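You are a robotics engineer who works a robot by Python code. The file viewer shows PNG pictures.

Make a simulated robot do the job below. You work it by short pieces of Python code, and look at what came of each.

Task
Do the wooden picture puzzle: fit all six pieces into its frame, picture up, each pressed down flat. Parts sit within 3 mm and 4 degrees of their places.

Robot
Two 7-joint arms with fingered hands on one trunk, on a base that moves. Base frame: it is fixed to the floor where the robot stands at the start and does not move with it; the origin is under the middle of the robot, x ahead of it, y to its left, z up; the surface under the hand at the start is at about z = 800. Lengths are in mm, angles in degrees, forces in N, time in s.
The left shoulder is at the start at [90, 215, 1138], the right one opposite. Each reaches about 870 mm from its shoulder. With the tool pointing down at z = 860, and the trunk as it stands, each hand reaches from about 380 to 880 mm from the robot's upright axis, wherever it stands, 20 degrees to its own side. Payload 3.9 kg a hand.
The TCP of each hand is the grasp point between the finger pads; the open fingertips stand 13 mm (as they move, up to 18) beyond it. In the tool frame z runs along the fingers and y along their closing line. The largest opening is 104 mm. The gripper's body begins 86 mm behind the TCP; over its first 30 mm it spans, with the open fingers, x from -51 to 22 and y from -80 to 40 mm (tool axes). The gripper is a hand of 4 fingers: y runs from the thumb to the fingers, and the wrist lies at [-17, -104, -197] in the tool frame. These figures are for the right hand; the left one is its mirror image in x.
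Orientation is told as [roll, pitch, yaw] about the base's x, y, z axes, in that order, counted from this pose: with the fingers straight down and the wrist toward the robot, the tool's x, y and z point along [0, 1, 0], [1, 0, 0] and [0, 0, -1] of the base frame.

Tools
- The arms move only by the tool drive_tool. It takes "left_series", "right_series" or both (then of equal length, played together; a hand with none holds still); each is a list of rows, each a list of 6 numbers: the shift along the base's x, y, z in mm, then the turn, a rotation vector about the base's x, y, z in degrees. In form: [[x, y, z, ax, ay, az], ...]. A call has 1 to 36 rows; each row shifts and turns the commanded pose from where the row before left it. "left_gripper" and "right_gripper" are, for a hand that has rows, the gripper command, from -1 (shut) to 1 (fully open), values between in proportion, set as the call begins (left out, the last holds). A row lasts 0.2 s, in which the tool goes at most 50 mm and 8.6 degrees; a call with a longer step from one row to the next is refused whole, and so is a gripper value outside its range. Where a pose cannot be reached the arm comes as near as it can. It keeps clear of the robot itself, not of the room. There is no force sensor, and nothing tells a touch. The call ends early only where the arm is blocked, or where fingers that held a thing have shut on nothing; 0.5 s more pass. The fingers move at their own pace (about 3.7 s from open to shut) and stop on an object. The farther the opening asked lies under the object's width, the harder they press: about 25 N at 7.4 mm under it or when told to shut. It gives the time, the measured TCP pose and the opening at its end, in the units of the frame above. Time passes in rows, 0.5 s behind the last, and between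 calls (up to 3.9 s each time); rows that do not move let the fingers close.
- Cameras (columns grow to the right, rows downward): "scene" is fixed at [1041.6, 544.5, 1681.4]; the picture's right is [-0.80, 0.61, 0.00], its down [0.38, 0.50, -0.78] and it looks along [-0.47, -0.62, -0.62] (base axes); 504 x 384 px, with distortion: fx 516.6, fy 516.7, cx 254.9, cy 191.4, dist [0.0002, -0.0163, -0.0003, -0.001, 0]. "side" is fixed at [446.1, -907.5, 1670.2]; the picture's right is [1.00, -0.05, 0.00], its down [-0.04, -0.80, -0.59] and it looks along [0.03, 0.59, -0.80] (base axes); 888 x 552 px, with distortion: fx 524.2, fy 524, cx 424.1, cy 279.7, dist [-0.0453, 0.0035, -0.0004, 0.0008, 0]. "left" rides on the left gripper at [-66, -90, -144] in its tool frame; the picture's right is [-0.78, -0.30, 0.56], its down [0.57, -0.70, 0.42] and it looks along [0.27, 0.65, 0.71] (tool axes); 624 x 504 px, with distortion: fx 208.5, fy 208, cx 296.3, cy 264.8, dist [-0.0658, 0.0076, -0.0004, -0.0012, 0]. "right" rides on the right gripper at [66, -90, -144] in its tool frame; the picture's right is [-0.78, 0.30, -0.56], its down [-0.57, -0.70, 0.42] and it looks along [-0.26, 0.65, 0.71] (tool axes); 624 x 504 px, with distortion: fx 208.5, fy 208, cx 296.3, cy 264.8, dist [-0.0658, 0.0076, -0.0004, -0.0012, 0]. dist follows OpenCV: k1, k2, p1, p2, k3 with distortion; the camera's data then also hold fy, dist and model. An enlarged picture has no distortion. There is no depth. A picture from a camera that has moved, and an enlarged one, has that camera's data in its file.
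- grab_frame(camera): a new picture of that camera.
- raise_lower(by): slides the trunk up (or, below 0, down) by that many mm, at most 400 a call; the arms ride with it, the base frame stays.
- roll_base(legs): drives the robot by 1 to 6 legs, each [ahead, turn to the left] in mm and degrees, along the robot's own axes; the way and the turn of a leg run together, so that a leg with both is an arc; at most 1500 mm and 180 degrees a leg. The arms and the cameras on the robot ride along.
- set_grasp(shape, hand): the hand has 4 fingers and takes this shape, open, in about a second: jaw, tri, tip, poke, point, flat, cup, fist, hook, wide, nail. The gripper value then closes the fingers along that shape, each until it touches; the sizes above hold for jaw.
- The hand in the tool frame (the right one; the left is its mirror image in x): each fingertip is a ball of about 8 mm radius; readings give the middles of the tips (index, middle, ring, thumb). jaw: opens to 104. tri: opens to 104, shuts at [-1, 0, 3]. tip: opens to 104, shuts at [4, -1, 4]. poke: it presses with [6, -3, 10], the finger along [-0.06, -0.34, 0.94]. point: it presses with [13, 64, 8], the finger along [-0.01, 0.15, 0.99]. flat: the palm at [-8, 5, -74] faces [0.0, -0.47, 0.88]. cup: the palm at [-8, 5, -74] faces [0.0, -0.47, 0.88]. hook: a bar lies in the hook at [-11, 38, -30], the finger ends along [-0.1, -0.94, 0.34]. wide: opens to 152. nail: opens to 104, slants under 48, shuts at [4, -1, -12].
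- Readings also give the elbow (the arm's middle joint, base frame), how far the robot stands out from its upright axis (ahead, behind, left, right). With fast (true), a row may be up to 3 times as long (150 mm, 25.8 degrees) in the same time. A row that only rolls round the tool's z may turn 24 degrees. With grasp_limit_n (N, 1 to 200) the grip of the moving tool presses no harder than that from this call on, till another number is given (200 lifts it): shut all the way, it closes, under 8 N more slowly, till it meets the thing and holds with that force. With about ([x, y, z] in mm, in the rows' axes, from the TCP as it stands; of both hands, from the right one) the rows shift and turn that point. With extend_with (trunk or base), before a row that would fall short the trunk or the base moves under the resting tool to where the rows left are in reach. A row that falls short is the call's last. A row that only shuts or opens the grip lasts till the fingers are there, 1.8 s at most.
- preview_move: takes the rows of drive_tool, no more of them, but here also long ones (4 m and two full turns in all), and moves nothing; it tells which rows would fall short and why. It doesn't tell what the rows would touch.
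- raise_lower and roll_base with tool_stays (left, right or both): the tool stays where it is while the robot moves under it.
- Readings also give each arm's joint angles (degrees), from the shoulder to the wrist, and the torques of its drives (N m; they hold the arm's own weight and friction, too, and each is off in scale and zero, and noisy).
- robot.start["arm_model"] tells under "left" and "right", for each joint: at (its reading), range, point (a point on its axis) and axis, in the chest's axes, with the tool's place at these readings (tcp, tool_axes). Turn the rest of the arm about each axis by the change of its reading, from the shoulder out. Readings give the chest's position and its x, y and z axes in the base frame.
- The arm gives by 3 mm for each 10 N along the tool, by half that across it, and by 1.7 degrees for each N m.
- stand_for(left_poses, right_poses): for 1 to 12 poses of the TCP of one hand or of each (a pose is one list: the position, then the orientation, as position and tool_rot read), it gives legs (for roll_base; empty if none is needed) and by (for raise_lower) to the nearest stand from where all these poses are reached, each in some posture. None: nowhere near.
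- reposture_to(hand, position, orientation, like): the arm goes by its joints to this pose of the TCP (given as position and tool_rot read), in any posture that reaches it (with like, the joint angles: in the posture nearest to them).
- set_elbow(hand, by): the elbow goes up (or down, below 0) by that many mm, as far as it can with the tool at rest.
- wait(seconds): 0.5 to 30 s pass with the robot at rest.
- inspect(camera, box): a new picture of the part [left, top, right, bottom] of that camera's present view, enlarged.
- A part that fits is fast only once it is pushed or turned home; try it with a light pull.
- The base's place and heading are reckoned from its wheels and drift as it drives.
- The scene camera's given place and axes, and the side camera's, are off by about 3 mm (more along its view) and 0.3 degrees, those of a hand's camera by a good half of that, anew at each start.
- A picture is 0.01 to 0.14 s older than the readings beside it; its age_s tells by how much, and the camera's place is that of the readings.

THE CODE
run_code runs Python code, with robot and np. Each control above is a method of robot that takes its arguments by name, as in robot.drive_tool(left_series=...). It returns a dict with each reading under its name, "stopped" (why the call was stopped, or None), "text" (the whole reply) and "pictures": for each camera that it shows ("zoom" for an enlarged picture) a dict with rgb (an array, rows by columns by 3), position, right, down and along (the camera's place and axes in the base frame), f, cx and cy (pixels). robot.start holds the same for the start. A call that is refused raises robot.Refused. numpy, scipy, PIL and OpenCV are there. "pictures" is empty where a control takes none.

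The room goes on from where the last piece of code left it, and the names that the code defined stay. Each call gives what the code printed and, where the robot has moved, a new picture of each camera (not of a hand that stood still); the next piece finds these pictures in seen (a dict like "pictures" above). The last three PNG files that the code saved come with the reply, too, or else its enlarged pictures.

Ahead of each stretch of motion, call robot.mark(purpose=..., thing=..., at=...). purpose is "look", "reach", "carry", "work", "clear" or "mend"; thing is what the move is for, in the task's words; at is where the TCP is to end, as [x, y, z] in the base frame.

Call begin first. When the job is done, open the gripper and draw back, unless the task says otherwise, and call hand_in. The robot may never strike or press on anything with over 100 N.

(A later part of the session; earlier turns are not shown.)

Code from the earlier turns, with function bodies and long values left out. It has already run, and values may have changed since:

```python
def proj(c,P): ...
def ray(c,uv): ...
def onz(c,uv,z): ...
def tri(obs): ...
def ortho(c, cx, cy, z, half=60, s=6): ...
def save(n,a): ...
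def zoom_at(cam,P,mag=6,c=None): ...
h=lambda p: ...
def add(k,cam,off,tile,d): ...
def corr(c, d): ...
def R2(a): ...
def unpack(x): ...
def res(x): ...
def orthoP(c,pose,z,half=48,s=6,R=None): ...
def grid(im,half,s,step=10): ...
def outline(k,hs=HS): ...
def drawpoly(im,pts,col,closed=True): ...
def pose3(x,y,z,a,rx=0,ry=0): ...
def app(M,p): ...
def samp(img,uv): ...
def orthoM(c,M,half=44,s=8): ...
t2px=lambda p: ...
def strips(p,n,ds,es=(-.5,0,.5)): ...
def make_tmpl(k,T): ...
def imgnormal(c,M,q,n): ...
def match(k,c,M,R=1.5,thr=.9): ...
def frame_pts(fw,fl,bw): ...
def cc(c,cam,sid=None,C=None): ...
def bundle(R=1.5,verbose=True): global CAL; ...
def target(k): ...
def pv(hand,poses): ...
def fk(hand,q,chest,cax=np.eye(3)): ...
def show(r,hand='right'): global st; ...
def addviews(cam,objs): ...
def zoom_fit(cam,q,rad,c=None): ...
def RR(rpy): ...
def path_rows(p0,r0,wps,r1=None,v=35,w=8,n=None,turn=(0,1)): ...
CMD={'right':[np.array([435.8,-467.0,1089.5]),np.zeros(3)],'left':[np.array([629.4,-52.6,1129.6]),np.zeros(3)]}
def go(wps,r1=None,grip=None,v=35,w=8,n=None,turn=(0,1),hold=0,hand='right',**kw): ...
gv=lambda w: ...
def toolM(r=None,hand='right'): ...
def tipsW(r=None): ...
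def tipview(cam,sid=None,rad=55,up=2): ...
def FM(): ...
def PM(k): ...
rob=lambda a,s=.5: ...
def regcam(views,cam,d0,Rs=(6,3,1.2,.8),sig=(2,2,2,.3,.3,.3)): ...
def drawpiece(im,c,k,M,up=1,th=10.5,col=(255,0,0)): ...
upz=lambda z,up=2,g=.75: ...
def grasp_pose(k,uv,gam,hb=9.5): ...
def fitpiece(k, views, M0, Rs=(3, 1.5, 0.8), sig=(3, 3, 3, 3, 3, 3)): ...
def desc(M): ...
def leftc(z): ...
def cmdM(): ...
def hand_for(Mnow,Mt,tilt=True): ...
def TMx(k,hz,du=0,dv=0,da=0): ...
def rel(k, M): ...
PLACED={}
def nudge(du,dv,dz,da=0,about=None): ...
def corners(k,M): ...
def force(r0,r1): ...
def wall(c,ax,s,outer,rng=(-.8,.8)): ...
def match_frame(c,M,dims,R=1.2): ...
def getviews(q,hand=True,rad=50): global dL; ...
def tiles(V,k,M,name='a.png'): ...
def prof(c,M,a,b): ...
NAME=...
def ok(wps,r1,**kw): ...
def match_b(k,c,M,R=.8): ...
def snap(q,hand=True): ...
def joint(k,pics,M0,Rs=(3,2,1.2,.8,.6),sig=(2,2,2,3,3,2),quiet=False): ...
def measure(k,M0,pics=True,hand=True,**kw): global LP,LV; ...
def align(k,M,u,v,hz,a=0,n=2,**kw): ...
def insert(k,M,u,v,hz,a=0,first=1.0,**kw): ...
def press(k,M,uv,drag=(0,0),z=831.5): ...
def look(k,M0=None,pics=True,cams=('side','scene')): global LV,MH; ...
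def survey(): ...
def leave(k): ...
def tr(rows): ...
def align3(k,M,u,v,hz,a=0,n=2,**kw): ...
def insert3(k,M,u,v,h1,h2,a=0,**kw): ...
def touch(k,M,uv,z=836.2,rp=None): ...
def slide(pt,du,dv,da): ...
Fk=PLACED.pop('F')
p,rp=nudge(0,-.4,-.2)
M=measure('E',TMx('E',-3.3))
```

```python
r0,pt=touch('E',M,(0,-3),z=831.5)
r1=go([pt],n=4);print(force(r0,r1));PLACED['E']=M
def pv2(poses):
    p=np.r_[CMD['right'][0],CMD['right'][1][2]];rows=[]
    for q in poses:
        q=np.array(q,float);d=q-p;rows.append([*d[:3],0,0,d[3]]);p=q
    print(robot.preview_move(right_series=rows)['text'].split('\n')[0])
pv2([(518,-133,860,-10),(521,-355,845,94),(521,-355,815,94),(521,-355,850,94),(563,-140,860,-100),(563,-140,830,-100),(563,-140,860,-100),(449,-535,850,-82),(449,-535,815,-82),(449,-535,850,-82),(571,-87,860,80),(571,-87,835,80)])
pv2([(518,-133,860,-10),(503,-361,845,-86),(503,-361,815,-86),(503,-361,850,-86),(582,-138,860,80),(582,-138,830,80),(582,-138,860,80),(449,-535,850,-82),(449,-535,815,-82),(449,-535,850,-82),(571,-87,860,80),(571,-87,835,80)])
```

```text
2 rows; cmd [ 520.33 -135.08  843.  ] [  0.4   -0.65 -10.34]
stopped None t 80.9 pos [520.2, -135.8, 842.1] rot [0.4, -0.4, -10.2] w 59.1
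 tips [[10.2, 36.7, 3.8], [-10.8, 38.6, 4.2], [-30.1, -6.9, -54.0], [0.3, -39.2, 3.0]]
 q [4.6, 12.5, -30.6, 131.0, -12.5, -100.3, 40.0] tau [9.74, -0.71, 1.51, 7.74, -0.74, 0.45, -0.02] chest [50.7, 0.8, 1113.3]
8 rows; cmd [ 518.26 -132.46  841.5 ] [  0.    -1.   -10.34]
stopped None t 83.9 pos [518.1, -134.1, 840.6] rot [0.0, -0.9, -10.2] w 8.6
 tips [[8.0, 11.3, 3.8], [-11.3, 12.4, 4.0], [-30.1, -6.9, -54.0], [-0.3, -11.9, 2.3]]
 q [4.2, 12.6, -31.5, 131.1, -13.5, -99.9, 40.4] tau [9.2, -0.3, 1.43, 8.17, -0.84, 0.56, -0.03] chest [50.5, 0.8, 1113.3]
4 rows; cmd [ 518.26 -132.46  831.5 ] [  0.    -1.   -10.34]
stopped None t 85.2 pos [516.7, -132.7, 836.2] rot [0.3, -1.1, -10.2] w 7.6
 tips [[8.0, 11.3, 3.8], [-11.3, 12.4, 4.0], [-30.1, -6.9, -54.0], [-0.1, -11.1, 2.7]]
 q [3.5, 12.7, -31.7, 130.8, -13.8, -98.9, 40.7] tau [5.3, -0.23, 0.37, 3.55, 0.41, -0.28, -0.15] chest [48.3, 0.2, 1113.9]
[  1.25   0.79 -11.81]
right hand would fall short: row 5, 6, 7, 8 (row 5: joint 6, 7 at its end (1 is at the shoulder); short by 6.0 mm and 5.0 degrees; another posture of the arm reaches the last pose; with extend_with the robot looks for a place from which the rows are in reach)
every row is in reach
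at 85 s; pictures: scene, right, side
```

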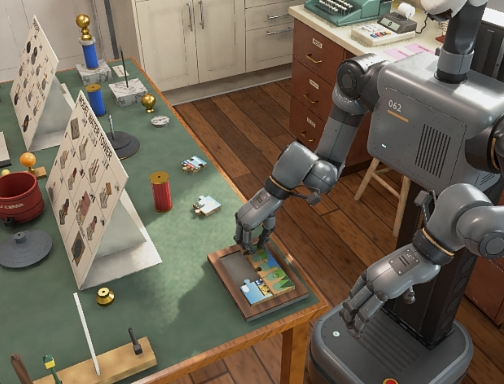

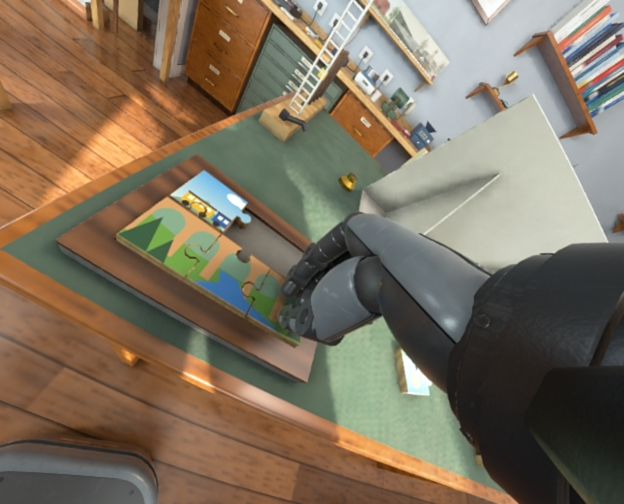

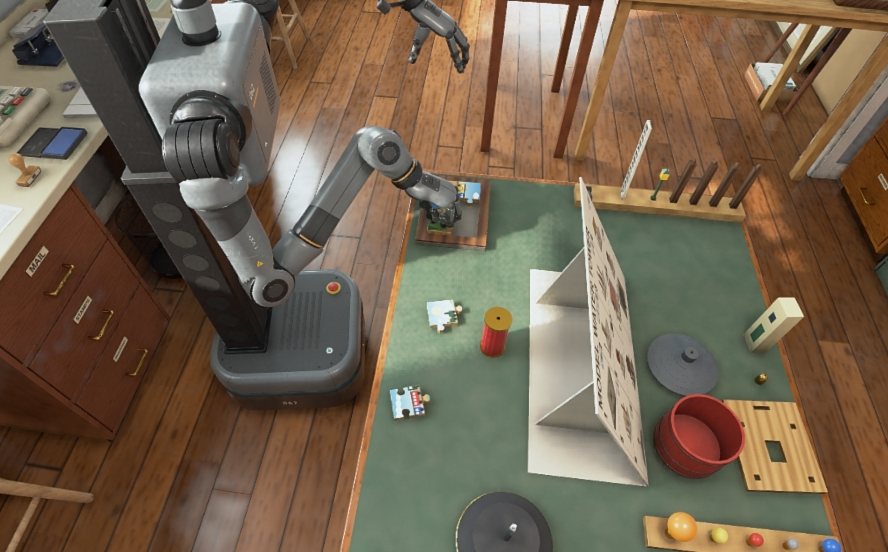

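```python
leave('E')
g,psi=grasp_pose('C',(-5.7,7.0),180);g[2]=815.6;print(g,psi)
wps=[[512,-200,860],g+[0,14,32],g+[0,0,14]];ok(wps,[0,-.5,psi],v=36,w=8.4,turn=(0,.9))
robot.mark(purpose='reach',thing=NAME['C'],at=g.tolist())
r=go(wps,[0,-.5,psi],grip=gv(76),v=36,w=8.4,turn=(0,.9));print(r['right_elbow'])
survey();M=look('C')
```

```text
1 rows; cmd [ 518.26 -132.46  845.5 ] [  0.    -1.   -10.34]
stopped None t 85.9 pos [519.0, -133.2, 843.8] rot [0.1, -0.9, -10.4] w 6.5
 tips [[8.0, 11.3, 3.8], [-11.3, 12.4, 4.0], [-30.1, -6.9, -54.0], [-0.5, -15.0, 3.9]]
 q [4.7, 12.3, -31.4, 131.2, -13.5, -100.8, 40.2] tau [9.83, -0.53, 1.28, 8.02, -0.86, 0.61, -0.04] chest [49.6, 0.4, 1112.8]
[ 503.64 -362.24  815.6 ] -85.69991092627532
12 rows; cmd [ 503.64 -362.24  829.6 ] [  0.   -0.5 -85.7]
stopped None t 88.6 pos [504.0, -363.3, 829.0] rot [0.0, -0.7, -85.6] w 77.7
 tips [[10.6, 47.3, 4.5], [-11.3, 46.2, 5.2], [-30.1, -6.9, -54.0], [0.5, -46.8, 2.5]]
 q [9.1, 0.1, 0.9, 113.7, -41.6, -113.6, 67.1] tau [10.93, 2.27, -0.8, 8.23, -0.88, 0.33, -0.05] chest [49.8, 0.3, 1113.2]
[193.9, -221.7, 830.6]
placed B [ 0.34 -0.09 -3.23  0.85  0.08  0.01] [200, 200] 0.13
placed A [ 0.71 -0.57 -3.25  0.57  0.19 -0.05] [54, 176] 0.1
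placed F [ 0.11  0.12 -3.11 -0.43 -0.01  0.05] [34, 159] 0.07
placed E [ 0.05  0.19 -3.12  0.51  0.02 -0.02] [23, 186] 0.05
C fixed [ 510.12 -356.04  813.58   94.3     0.     -0.01] [23, 186] 0.08
C hand  [ 508.91 -355.84  813.23   94.34   -0.04   -0.06] [193] 0.1
tips in piece [[-54.1, -4.0, 11.5], [-53.1, 17.9, 10.8], [40.0, 6.2, 12.3]]
tips in piece (hand cam) [[-54.4, -5.2, 11.8], [-53.3, 16.7, 11.1], [39.7, 5.0, 12.7]]
at 89 s; pictures: scene, right, side, a.png
```

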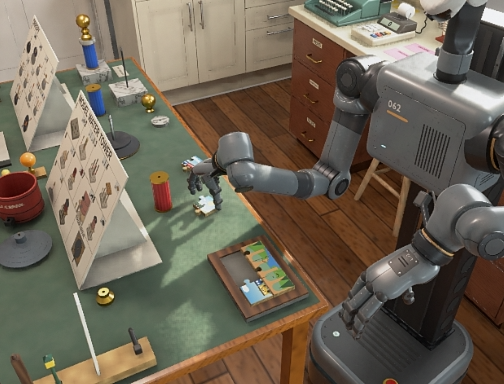

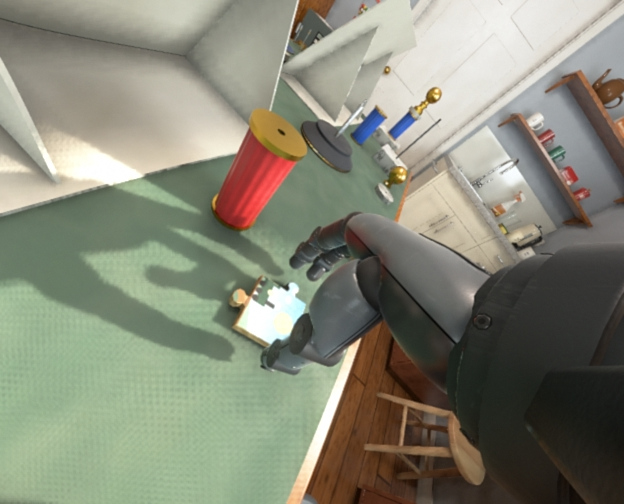

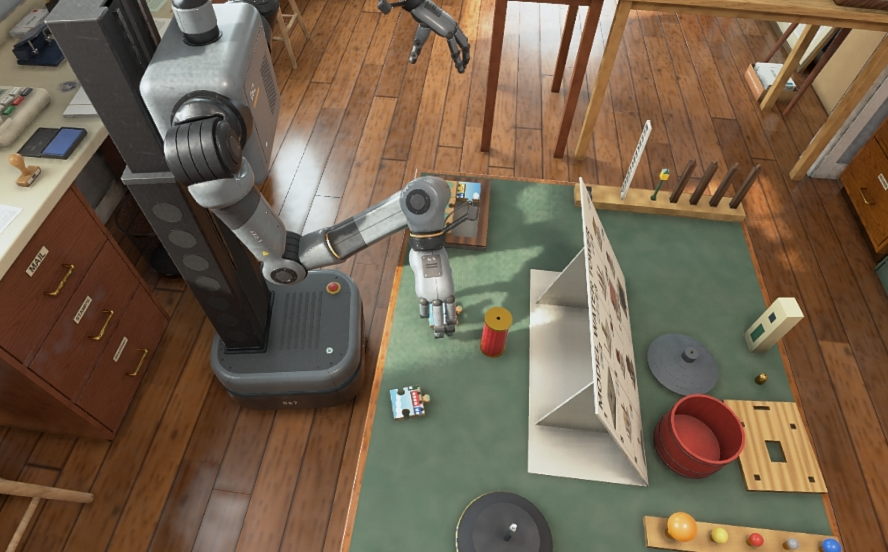

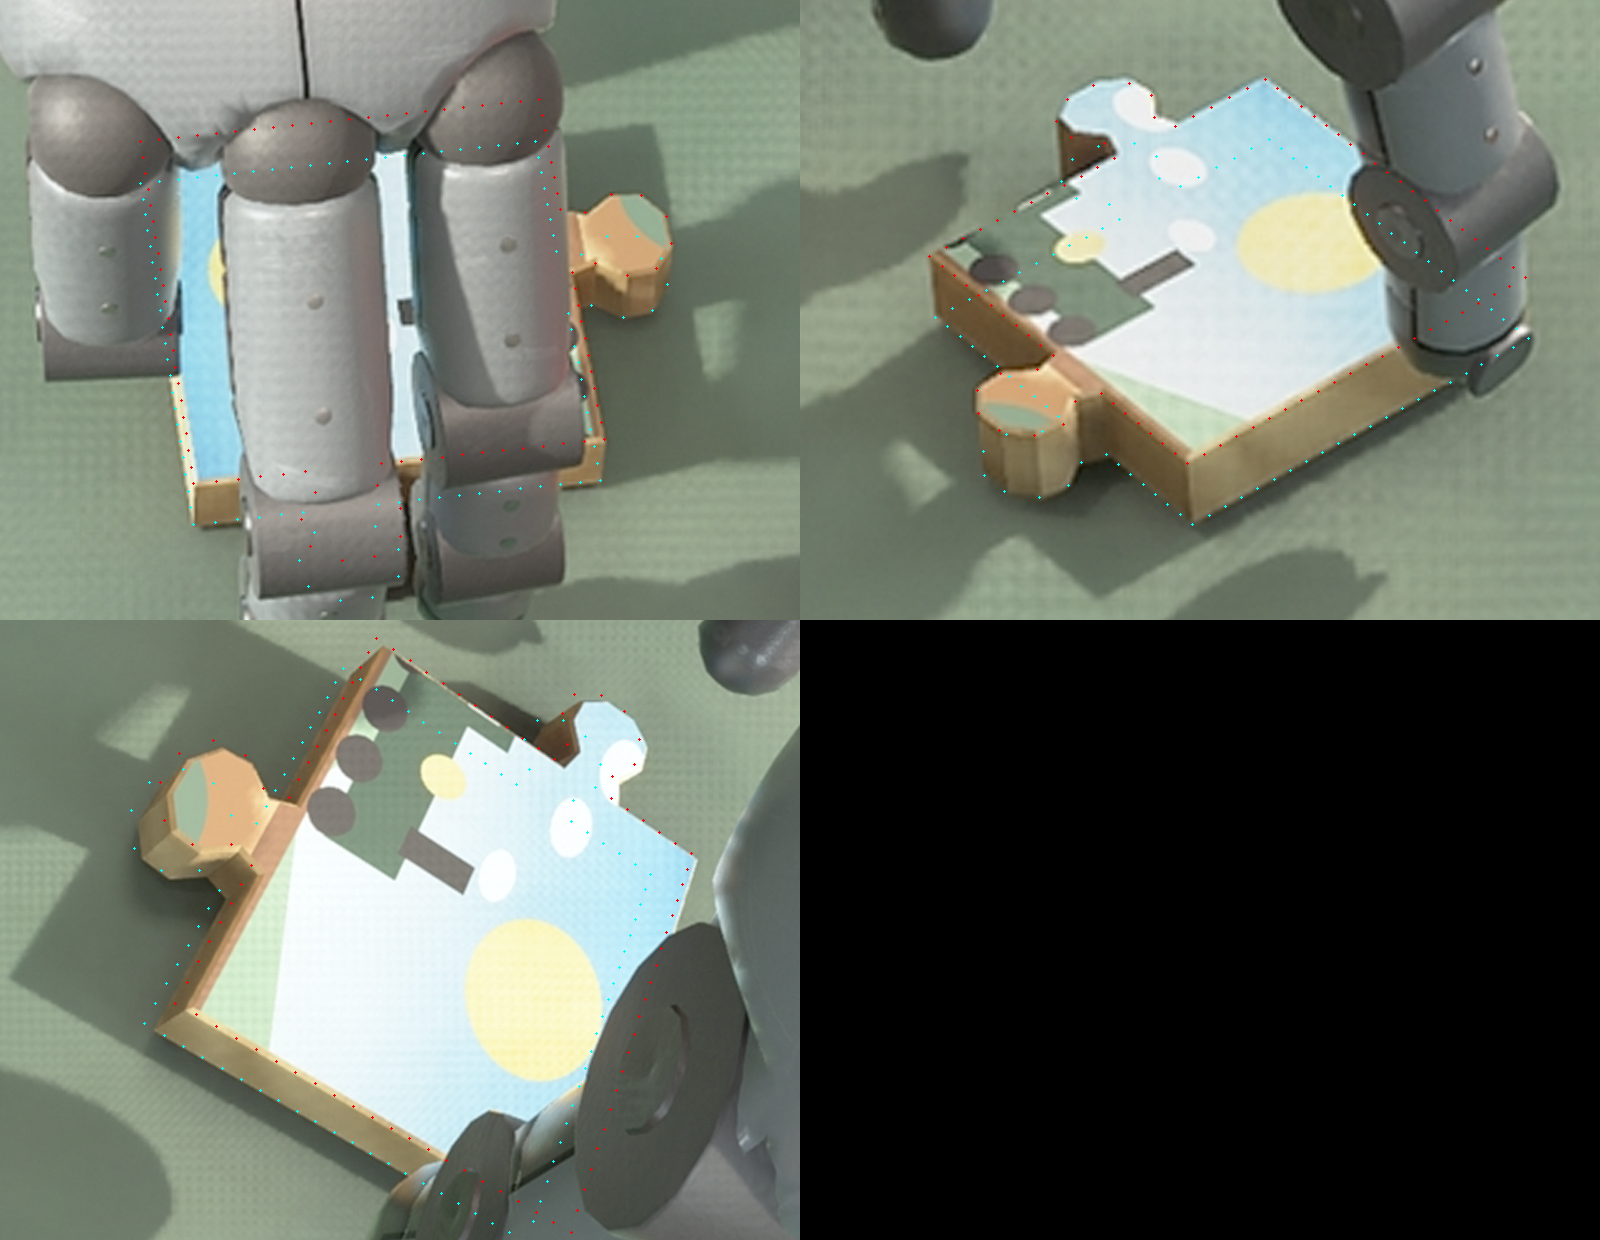

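```python
g,psi=grasp_pose('C',(-4.3,8.3),180);g[2]=815.6
r=go([g],[0,-.8,psi],v=9)
r=go([g],grip=-1,n=1,hold=2,grasp_limit_n=5)
M=look('C',M)
```

```text
2 rows; cmd [ 502.24 -360.95  815.6 ] [  0.   -0.8 -85.7]
stopped None t 89.5 pos [502.1, -361.7, 813.9] rot [0.0, -0.7, -85.5] w 77.7
 tips [[10.6, 47.3, 4.5], [-11.3, 46.2, 5.2], [-30.1, -6.9, -54.0], [0.5, -46.8, 2.5]]
 q [7.4, -0.5, 0.5, 113.0, -41.6, -111.6, 68.4] tau [11.2, 1.85, -0.91, 7.81, -0.97, 0.3, -0.02] chest [49.9, 0.2, 1113.2]
3 rows; cmd [ 502.24 -360.95  815.6 ] [  0.   -0.8 -85.7]
stopped None t 91.4 pos [502.2, -361.8, 813.7] rot [0.0, -0.7, -85.5] w 57.7
 tips [[9.5, 37.9, 4.2], [-10.5, 32.1, 3.9], [-29.9, -7.1, -61.5], [-1.0, -38.2, 3.7]]
 q [7.4, -0.5, 0.5, 113.0, -41.6, -111.6, 68.4] tau [11.08, 1.75, -0.63, 8.13, -0.98, 0.26, 0.04] chest [49.9, 0.2, 1113.2]
C fixed [ 511.15 -357.15  813.62   96.35   -0.     -0.02] [39, 185] 0.12
C hand  [ 509.73 -357.9   813.19   96.39   -0.06   -0.03] [187] 0.08
tips in piece [[-41.9, 1.1, -3.7], [-35.4, 20.9, -3.4], [34.5, 9.2, -4.1]]
tips in piece (hand cam) [[-41.3, -0.3, -3.3], [-34.8, 19.5, -3.0], [35.1, 7.7, -3.6]]
at 91 s; pictures: scene, right, side, a.png
```

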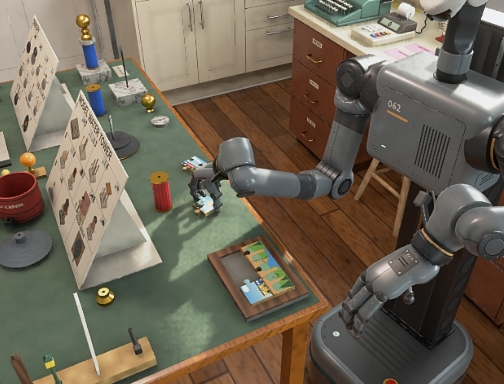

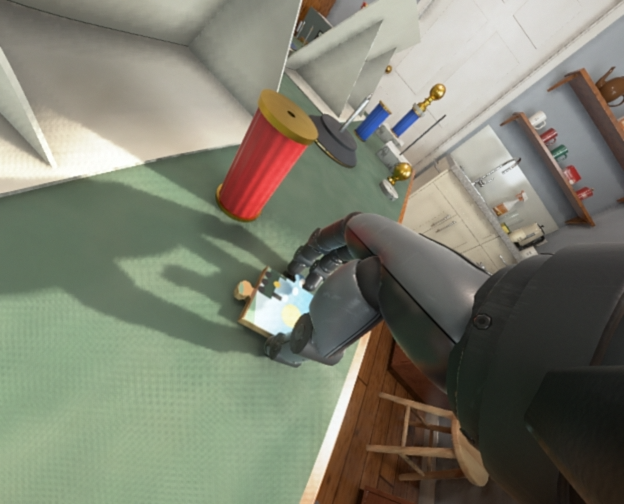

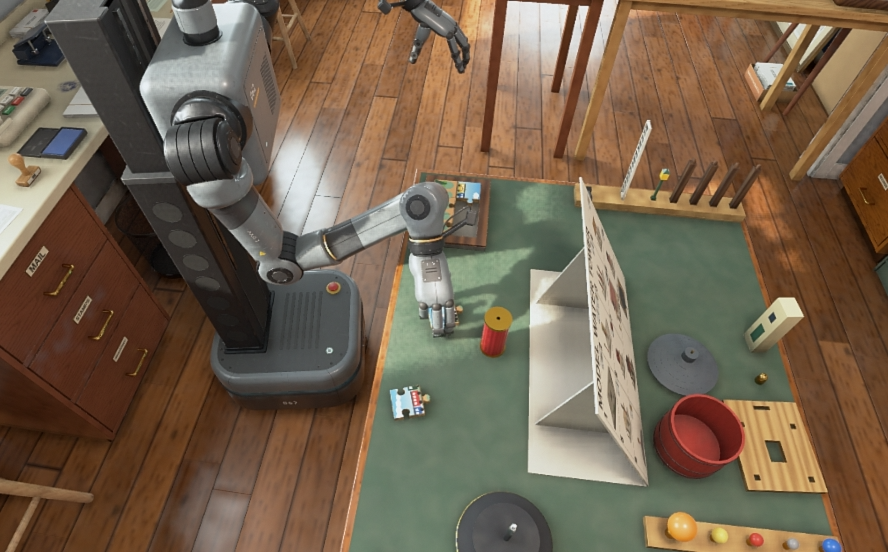

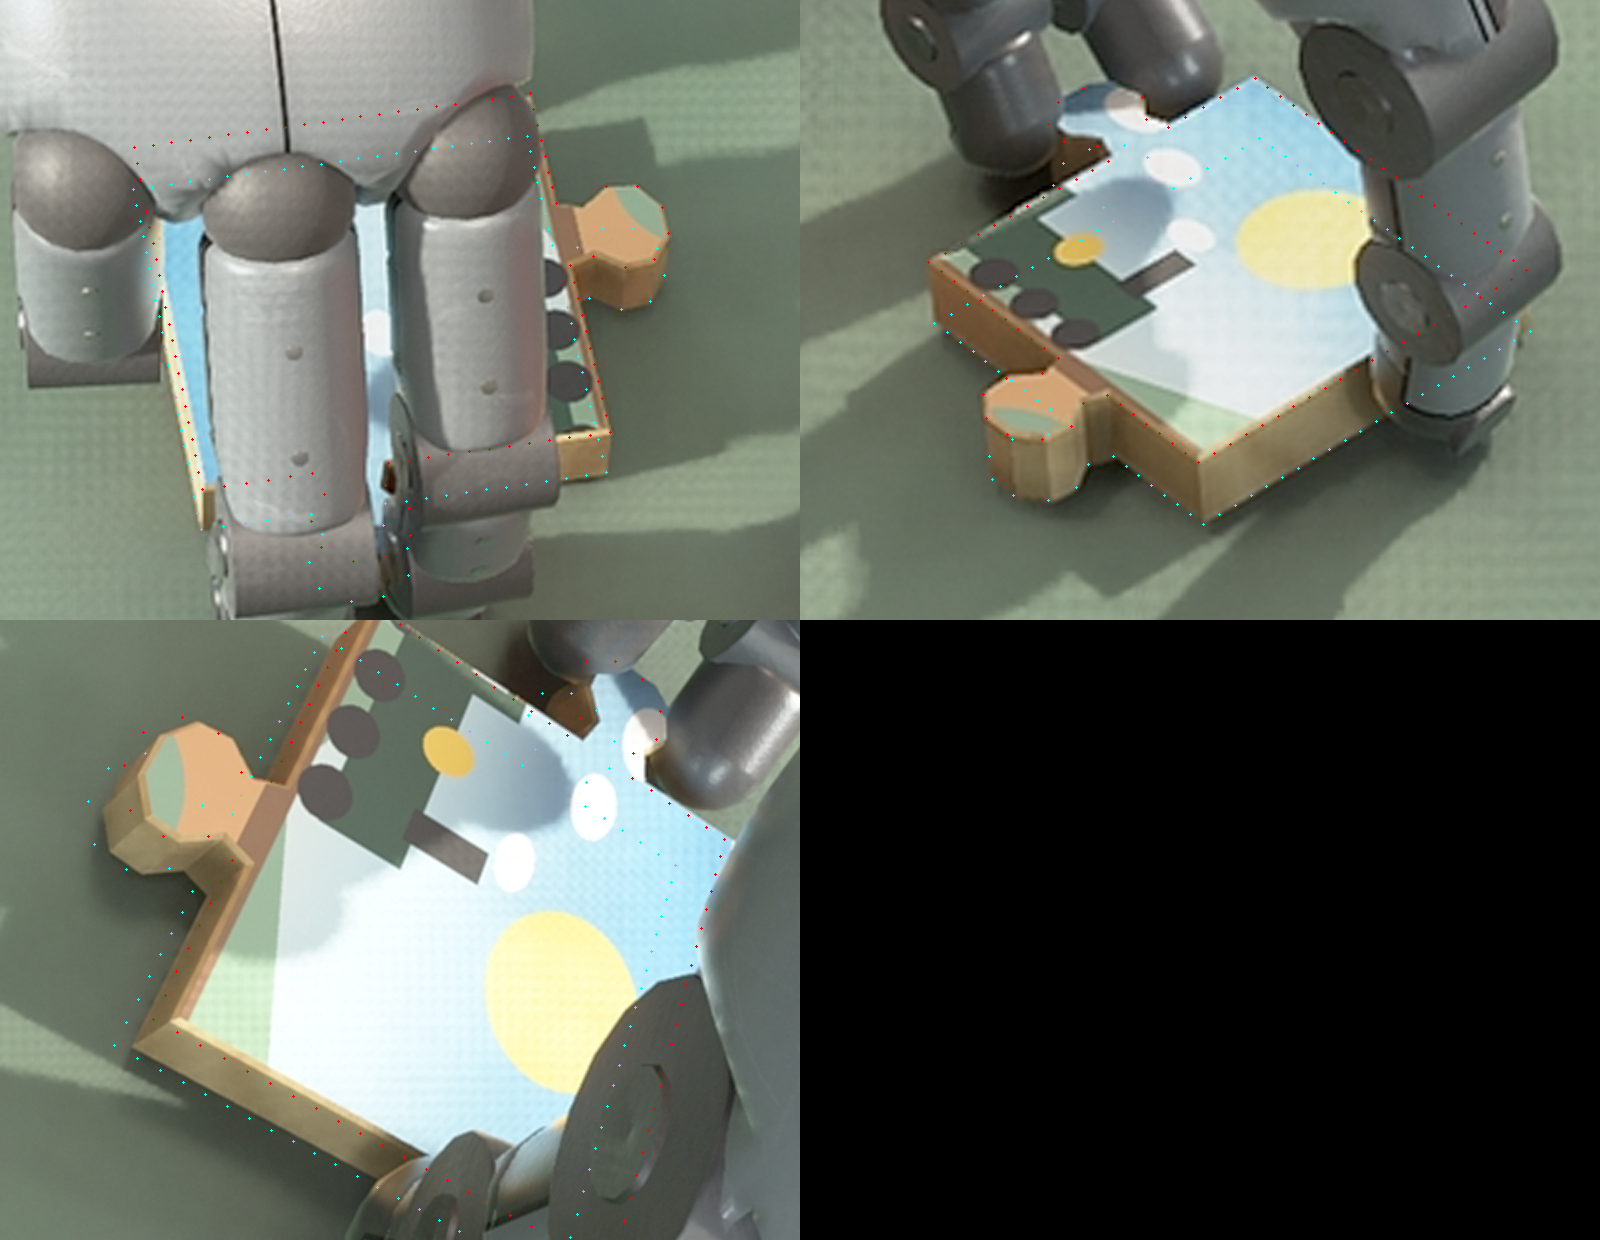

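```python
Hh=np.linalg.inv(cmdM())@M
p,rp=hand_for(M,TMx('C',0),tilt=False)
robot.mark(purpose='carry',thing=NAME['C'],at=p.tolist())
r=go([CMD['right'][0]+[0,2,16]],v=8)
M0=cmdM()@Hh;V={cam:cc(zoom_fit(cam,M0[:3,3],52),cam) for cam in('side','scene','right')}
Mh,n_,e_=fitpiece('C',[V['right']],M0,(5,3,2,1.2,.8));print(desc(Mh),n_,e_)
M,n_,e_=fitpiece('C',[V['side'],V['scene']],Mh,(5,3,2,1.2,.8));print(desc(M0),desc(M),n_,e_)
tiles(V,'C',M)
```

```text
3 rows; cmd [ 502.24 -358.95  831.6 ] [  0.   -0.8 -85.7]
stopped None t 92.4 pos [504.0, -360.2, 831.2] rot [0.1, -0.7, -85.5] w 56.9
 tips [[9.5, 37.9, 4.2], [-10.5, 32.1, 3.9], [-30.0, -5.4, -61.9], [-1.0, -38.2, 3.7]]
 q [9.1, -0.3, 0.6, 114.1, -42.2, -113.9, 66.9] tau [11.78, 2.24, -0.42, 7.43, -0.9, 0.21, -0.09] chest [49.8, 0.2, 1113.2]
[ 509.87 -355.39  829.39   96.61   -0.28   -0.08] [156] 0.1
[ 511.15 -355.15  829.62   96.35   -0.     -0.02] [ 510.86 -354.85  829.74   96.43   -0.04   -0.05] [38, 185] 0.09
at 92 s; pictures: scene, right, side, a.png
```

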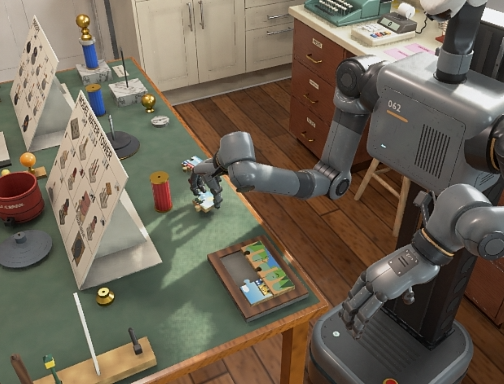

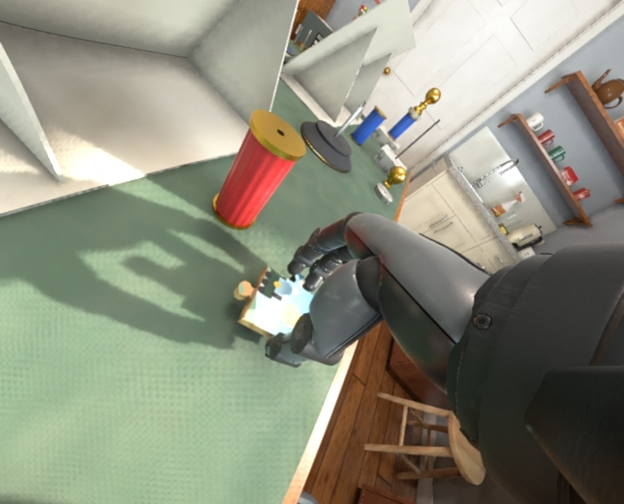

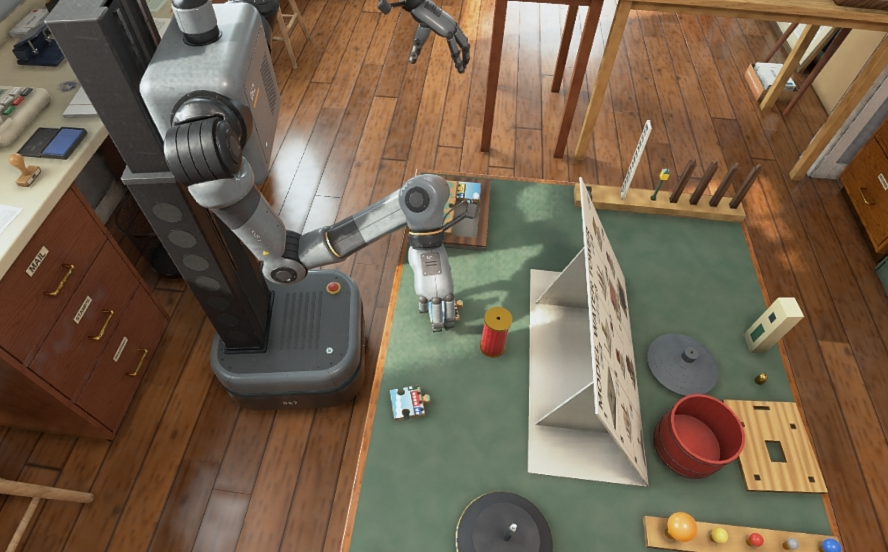

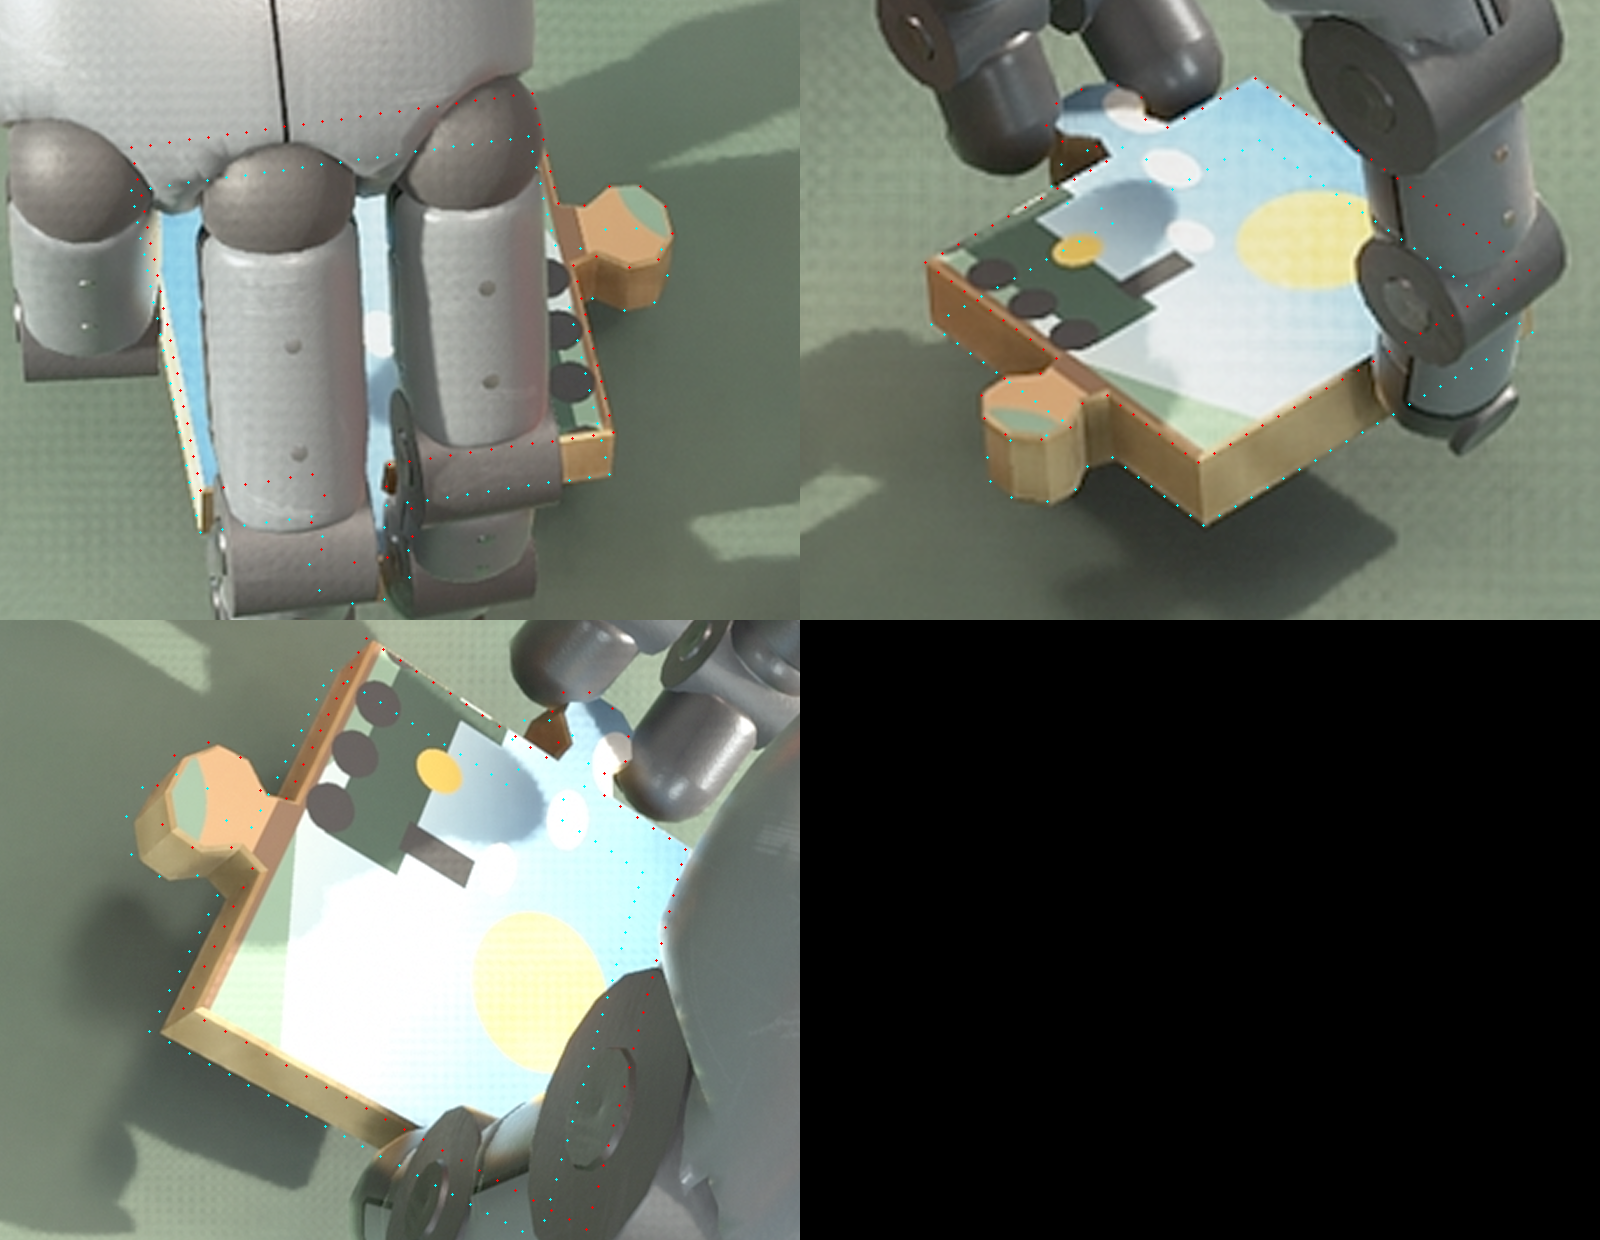

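```python
Hh=np.linalg.inv(cmdM())@M
p,rp=hand_for(M,TMx('C',11.5,-1.2,.3,.2),tilt=False);print(p,rp)
p0=CMD['right'][0];wps=[p0+[8,40,22],p+[-10,-40,12],p];ok(wps,rp,v=28,w=8.4,turn=(0,.92))
r=go(wps,rp,v=28,w=8.4,turn=(0,.92));print(r['right_elbow'])
OCC=['B','A','F','E','C'];M=measure('C',cmdM()@Hh)
```

```text
[ 584.15 -139.6   842.15] [-0.   -0.8  77.95]
25 rows; cmd [ 584.15 -139.6   842.15] [-0.   -0.8  77.95]
stopped None t 97.7 pos [586.7, -141.3, 840.9] rot [-0.1, -0.6, 77.8] w 56.9
 tips [[9.5, 37.9, 4.2], [-10.5, 32.1, 3.9], [-30.1, -5.4, -63.8], [-1.0, -38.2, 3.7]]
 q [24.0, 25.2, -9.4, 109.4, 63.1, -97.4, -39.5] tau [15.63, 3.35, 3.84, 6.76, -0.04, 0.5, -0.03] chest [49.9, 0.2, 1113.0]
[269.0, -331.2, 887.5]
side/p:117/117:0.09 side/b:19/26:0.58 scene/p:22/22:0.23 scene/b:13/13:0.22 left/p:173/173:0.12 left/b:29/35:0.39 left/o:59/59:0.08 left/o:142/142:0.08 left/f:48/52:0.26 left/o:199/199:0.11 left/o:155/155:0.11 left/o:154/154:0.12 left/o:31/31:0.11 left/f:19/19:0.06 left/o:81/81:0.10 left/o:91/91:0.10 left/o:150/150:0.10 left/o:169/169:0.09 right/p:186/186:0.12 right/b:11/32:1.36 right/o:111/111:0.31 right/f:28/28:0.14 right/f:22/24:0.41 right/f:10/11:0.22 right/f:13/14:0.70
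{'left': array([ 1.12, -2.65, -1.83, -0.08, -0.13, -0.21]), 'right': array([ 0.94, -0.03, -2.14, -0.04, -0.03, -0.02])}
C rel [ 2.54  3.54 11.37 -0.02  0.14 -0.01] sd [0.04 0.05 0.06 0.12 0.11 0.07]
corners [[-24.1, -23.0, 11.3], [29.1, -23.0, 11.3], [29.2, 30.2, 11.4], [-24.0, 30.2, 11.4]]
tips [[-41.4, 4.0, 18.8], [-34.9, 23.8, 19.1], [35.1, 11.7, 18.5]]
at 98 s; pictures: scene, right, side, a.png
```

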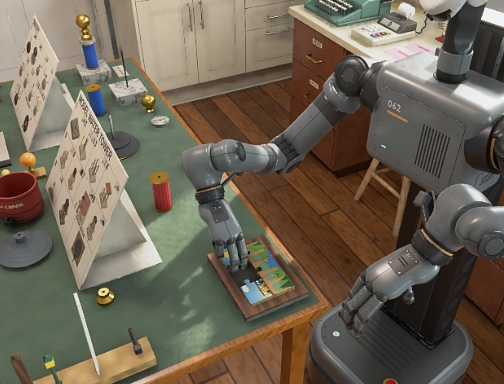

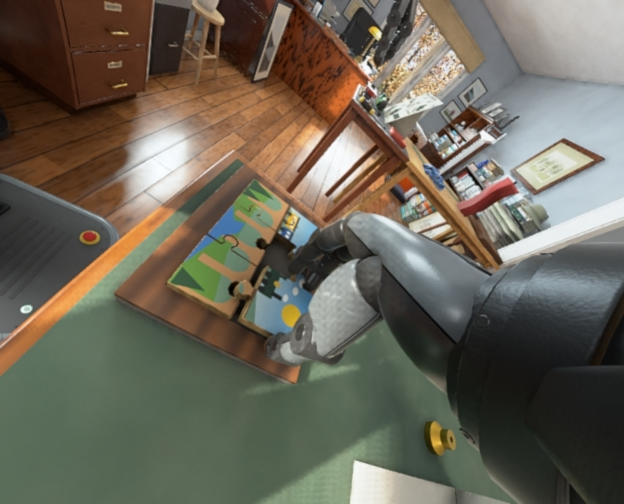

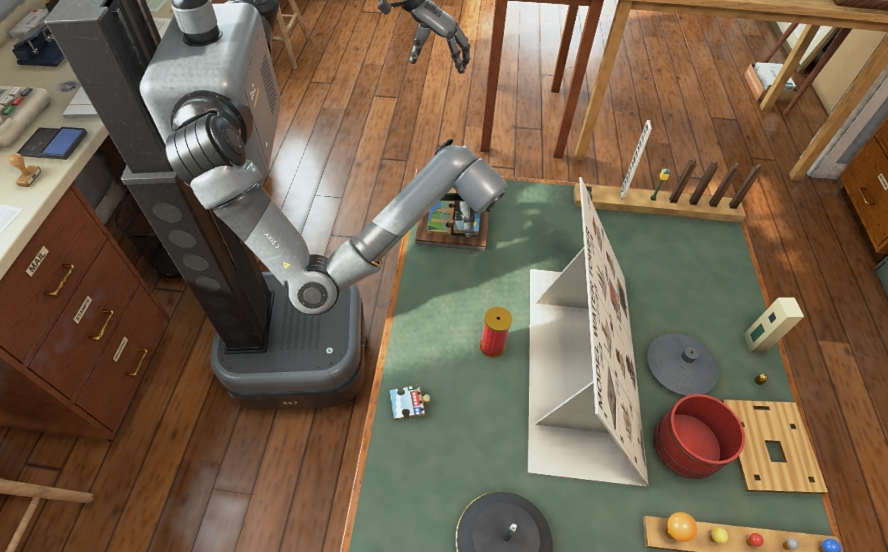

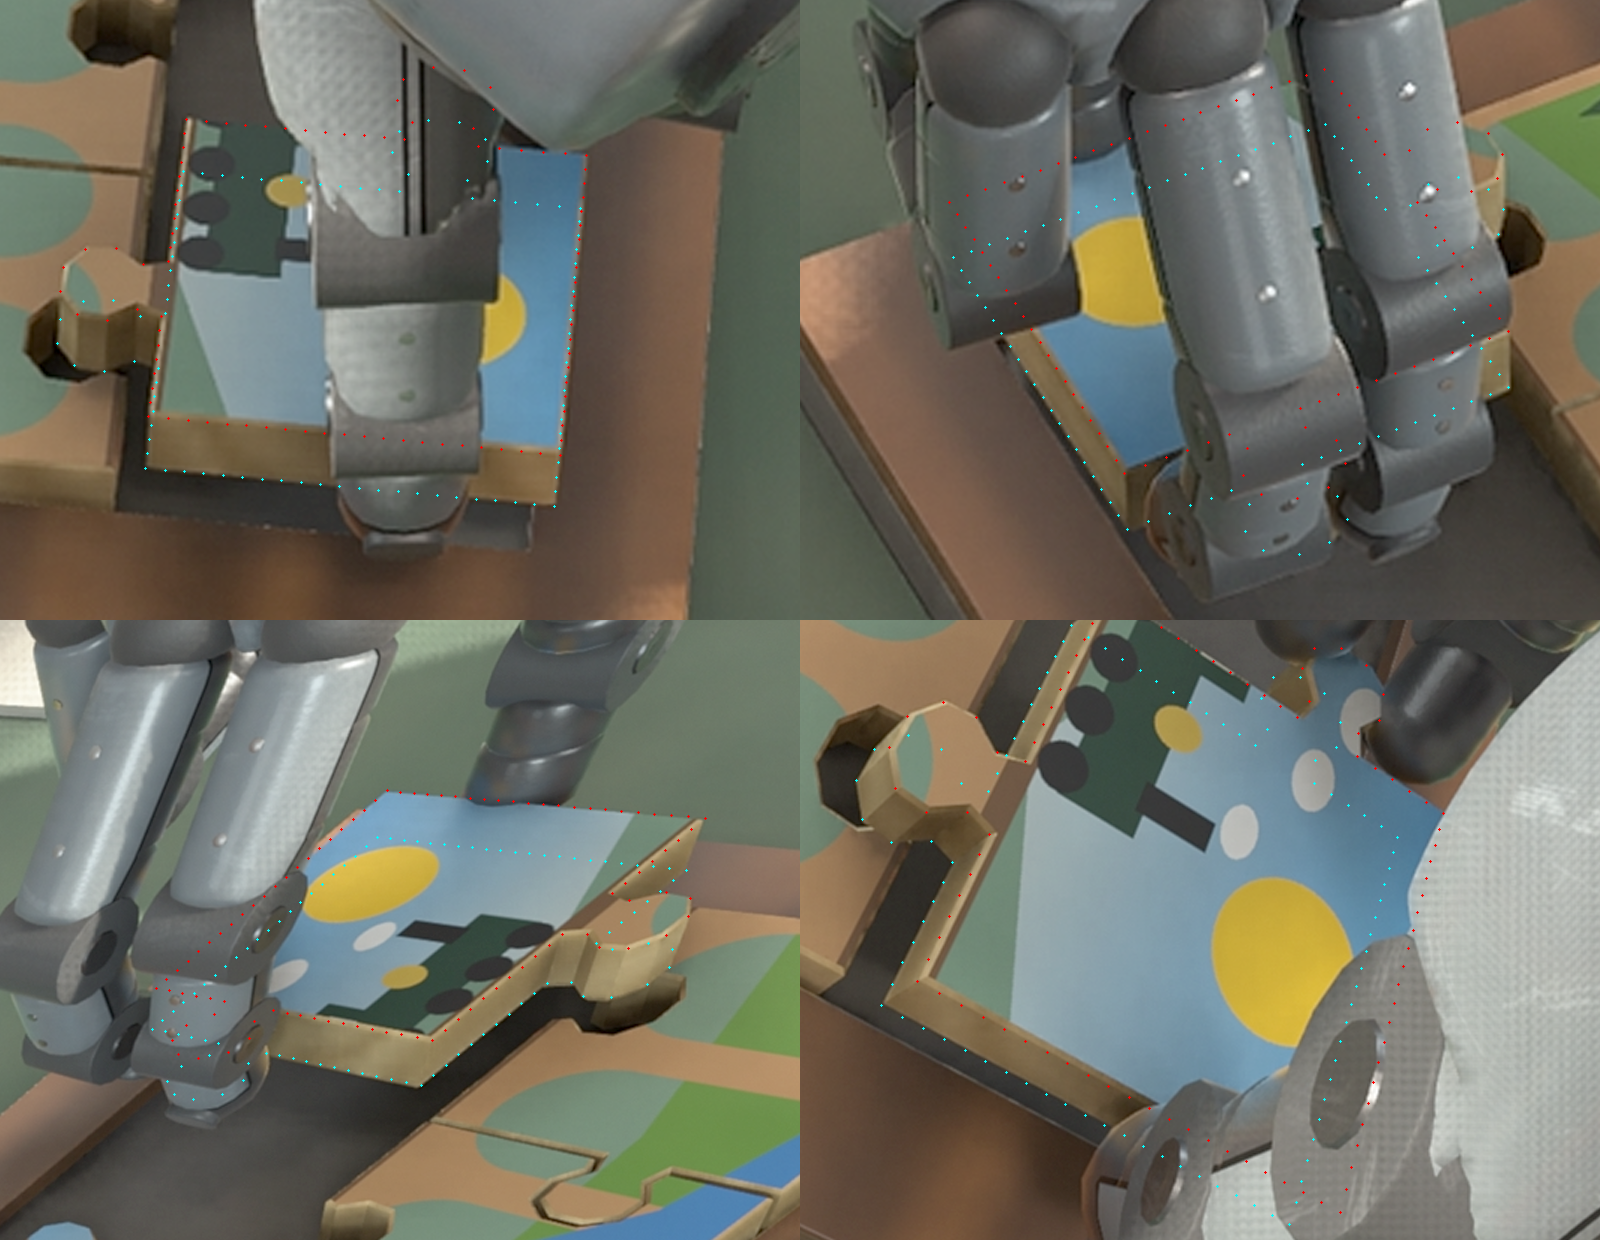

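```python
M=align3('C',M,0.0,0.0,9.3,pics=False);save('a.png',np.zeros((8,8,3)))
```

```text
2 rows; cmd [ 581.12 -136.48  840.06] [ 0.14 -0.81 77.97]
stopped None t 98.4 pos [582.3, -137.5, 839.5] rot [-0.1, -0.6, 77.8] w 56.9
 tips [[9.5, 37.9, 4.2], [-10.5, 32.1, 3.9], [-30.1, -5.4, -63.8], [-1.0, -38.2, 3.7]]
 q [23.4, 25.0, -9.8, 110.1, 62.7, -97.1, -39.1] tau [15.08, 3.48, 3.98, 7.56, -0.05, 0.5, 0.0] chest [49.8, 0.2, 1113.0]
side/p:116/116:0.11 side/b:19/25:0.48 scene/p:21/21:0.25 scene/b:14/14:0.36 left/p:172/172:0.12 left/b:33/34:0.46 left/o:64/64:0.08 left/o:141/141:0.09 left/f:46/51:0.26 left/o:199/199:0.11 left/o:157/157:0.12 left/o:154/154:0.11 left/o:30/30:0.12 left/f:17/17:0.12 left/o:81/81:0.10 left/o:91/91:0.11 left/o:153/153:0.09 left/o:162/162:0.07 right/p:185/185:0.12 right/b:12/36:1.29 right/o:120/120:0.40 right/f:28/28:0.20 right/f:21/23:0.43 right/f:6/6:0.05 right/f:13/13:0.43
{'left': array([ 1.05, -2.59, -1.78, -0.07, -0.12, -0.21]), 'right': array([-0.52,  2.05, -1.75, -0.06, -0.09, -0.09])}
C rel [ 0.16 -0.34  9.1  -0.03  0.14  0.02] sd [0.04 0.05 0.05 0.12 0.11 0.07]
corners [[-26.5, -26.9, 9.0], [26.7, -26.9, 9.0], [26.8, 26.3, 9.2], [-26.4, 26.3, 9.2]]
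tips [[-44.3, -1.0, 17.4], [-37.8, 18.8, 17.7], [32.1, 6.7, 17.1]]
at 98 s; pictures: scene, right, side, a.png
```

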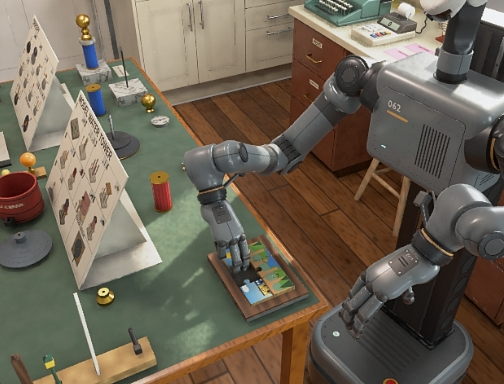

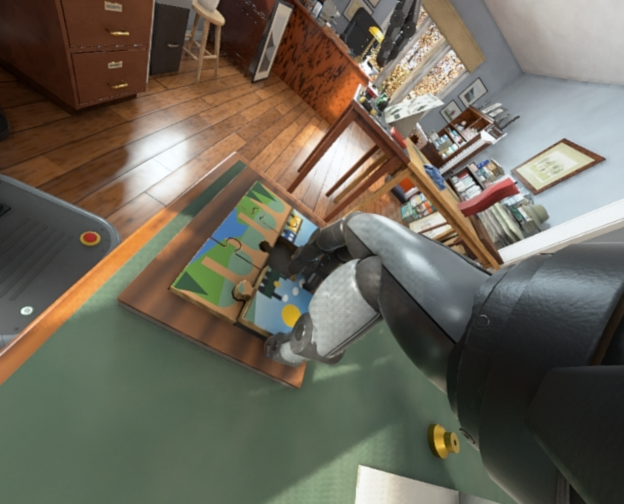

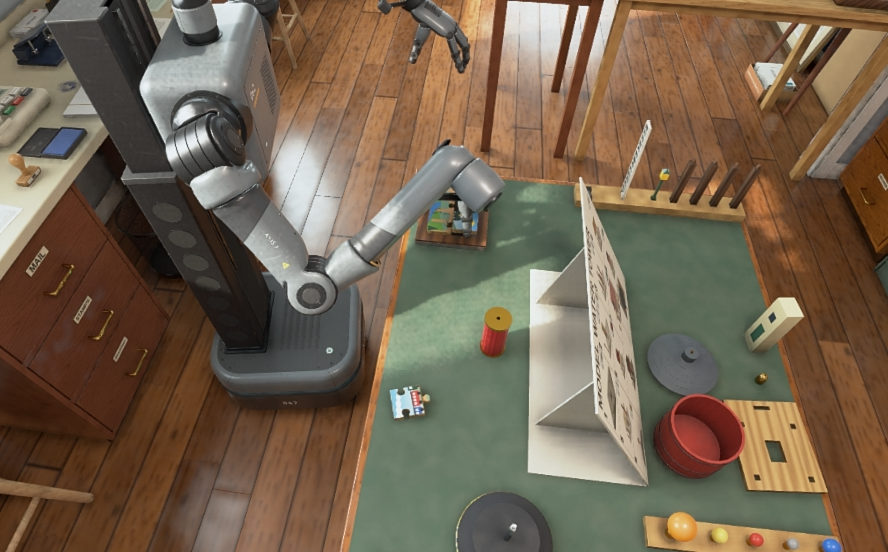

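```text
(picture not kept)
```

```python
M=insert('C',M,.2,.15,1.3,0,first=.7)
```

```text
stopped None t 99.7 pos [582.8, -138.3, 831.2] rot [-0.1, -0.6, 77.9] w 56.9
 tips [[9.5, 37.9, 4.2], [-10.5, 32.1, 3.9], [-30.1, -5.4, -63.8], [-1.0, -38.2, 3.7]]
 q [22.8, 24.9, -10.3, 109.5, 62.3, -96.2, -39.9] tau [14.62, 3.59, 3.81, 7.25, -0.06, 0.55, -0.03] chest [49.9, 0.2, 1113.0]
force [ 0.45  0.24 -1.16]
side/p:116/116:0.11 side/b:14/21:0.60 scene/p:22/22:0.34 scene/b:14/14:0.32 left/p:173/173:0.12 left/b:26/33:0.46 left/o:97/97:0.09 left/o:148/148:0.08 left/f:44/49:0.32 left/o:198/198:0.10 left/o:153/153:0.13 left/o:154/154:0.11 left/o:32/32:0.09 left/f:21/21:0.07 left/o:81/81:0.10 left/o:90/90:0.11 left/o:151/151:0.08 left/o:182/182:0.08 right/p:185/185:0.11 right/b:12/33:1.21 right/o:119/119:0.34 right/f:28/28:0.24 right/f:21/23:0.57 right/f:5/5:0.06 right/f:13/13:0.28
{'left': array([ 1.04, -2.59, -1.71, -0.06, -0.12, -0.2 ]), 'right': array([-0.3 ,  1.96, -1.96, -0.07, -0.07, -0.09])}
C rel [-0.31  0.02  1.04 -0.01  0.13 -0.02] sd [0.04 0.05 0.06 0.12 0.11 0.07]
corners [[-26.9, -26.5, 1.0], [26.3, -26.6, 1.0], [26.3, 26.6, 1.1], [-26.9, 26.7, 1.1]]
tips [[-43.6, -0.4, 9.1], [-37.1, 19.4, 9.4], [32.8, 7.4, 8.8]]
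at 100 s; pictures: scene, right, side, a.png
```

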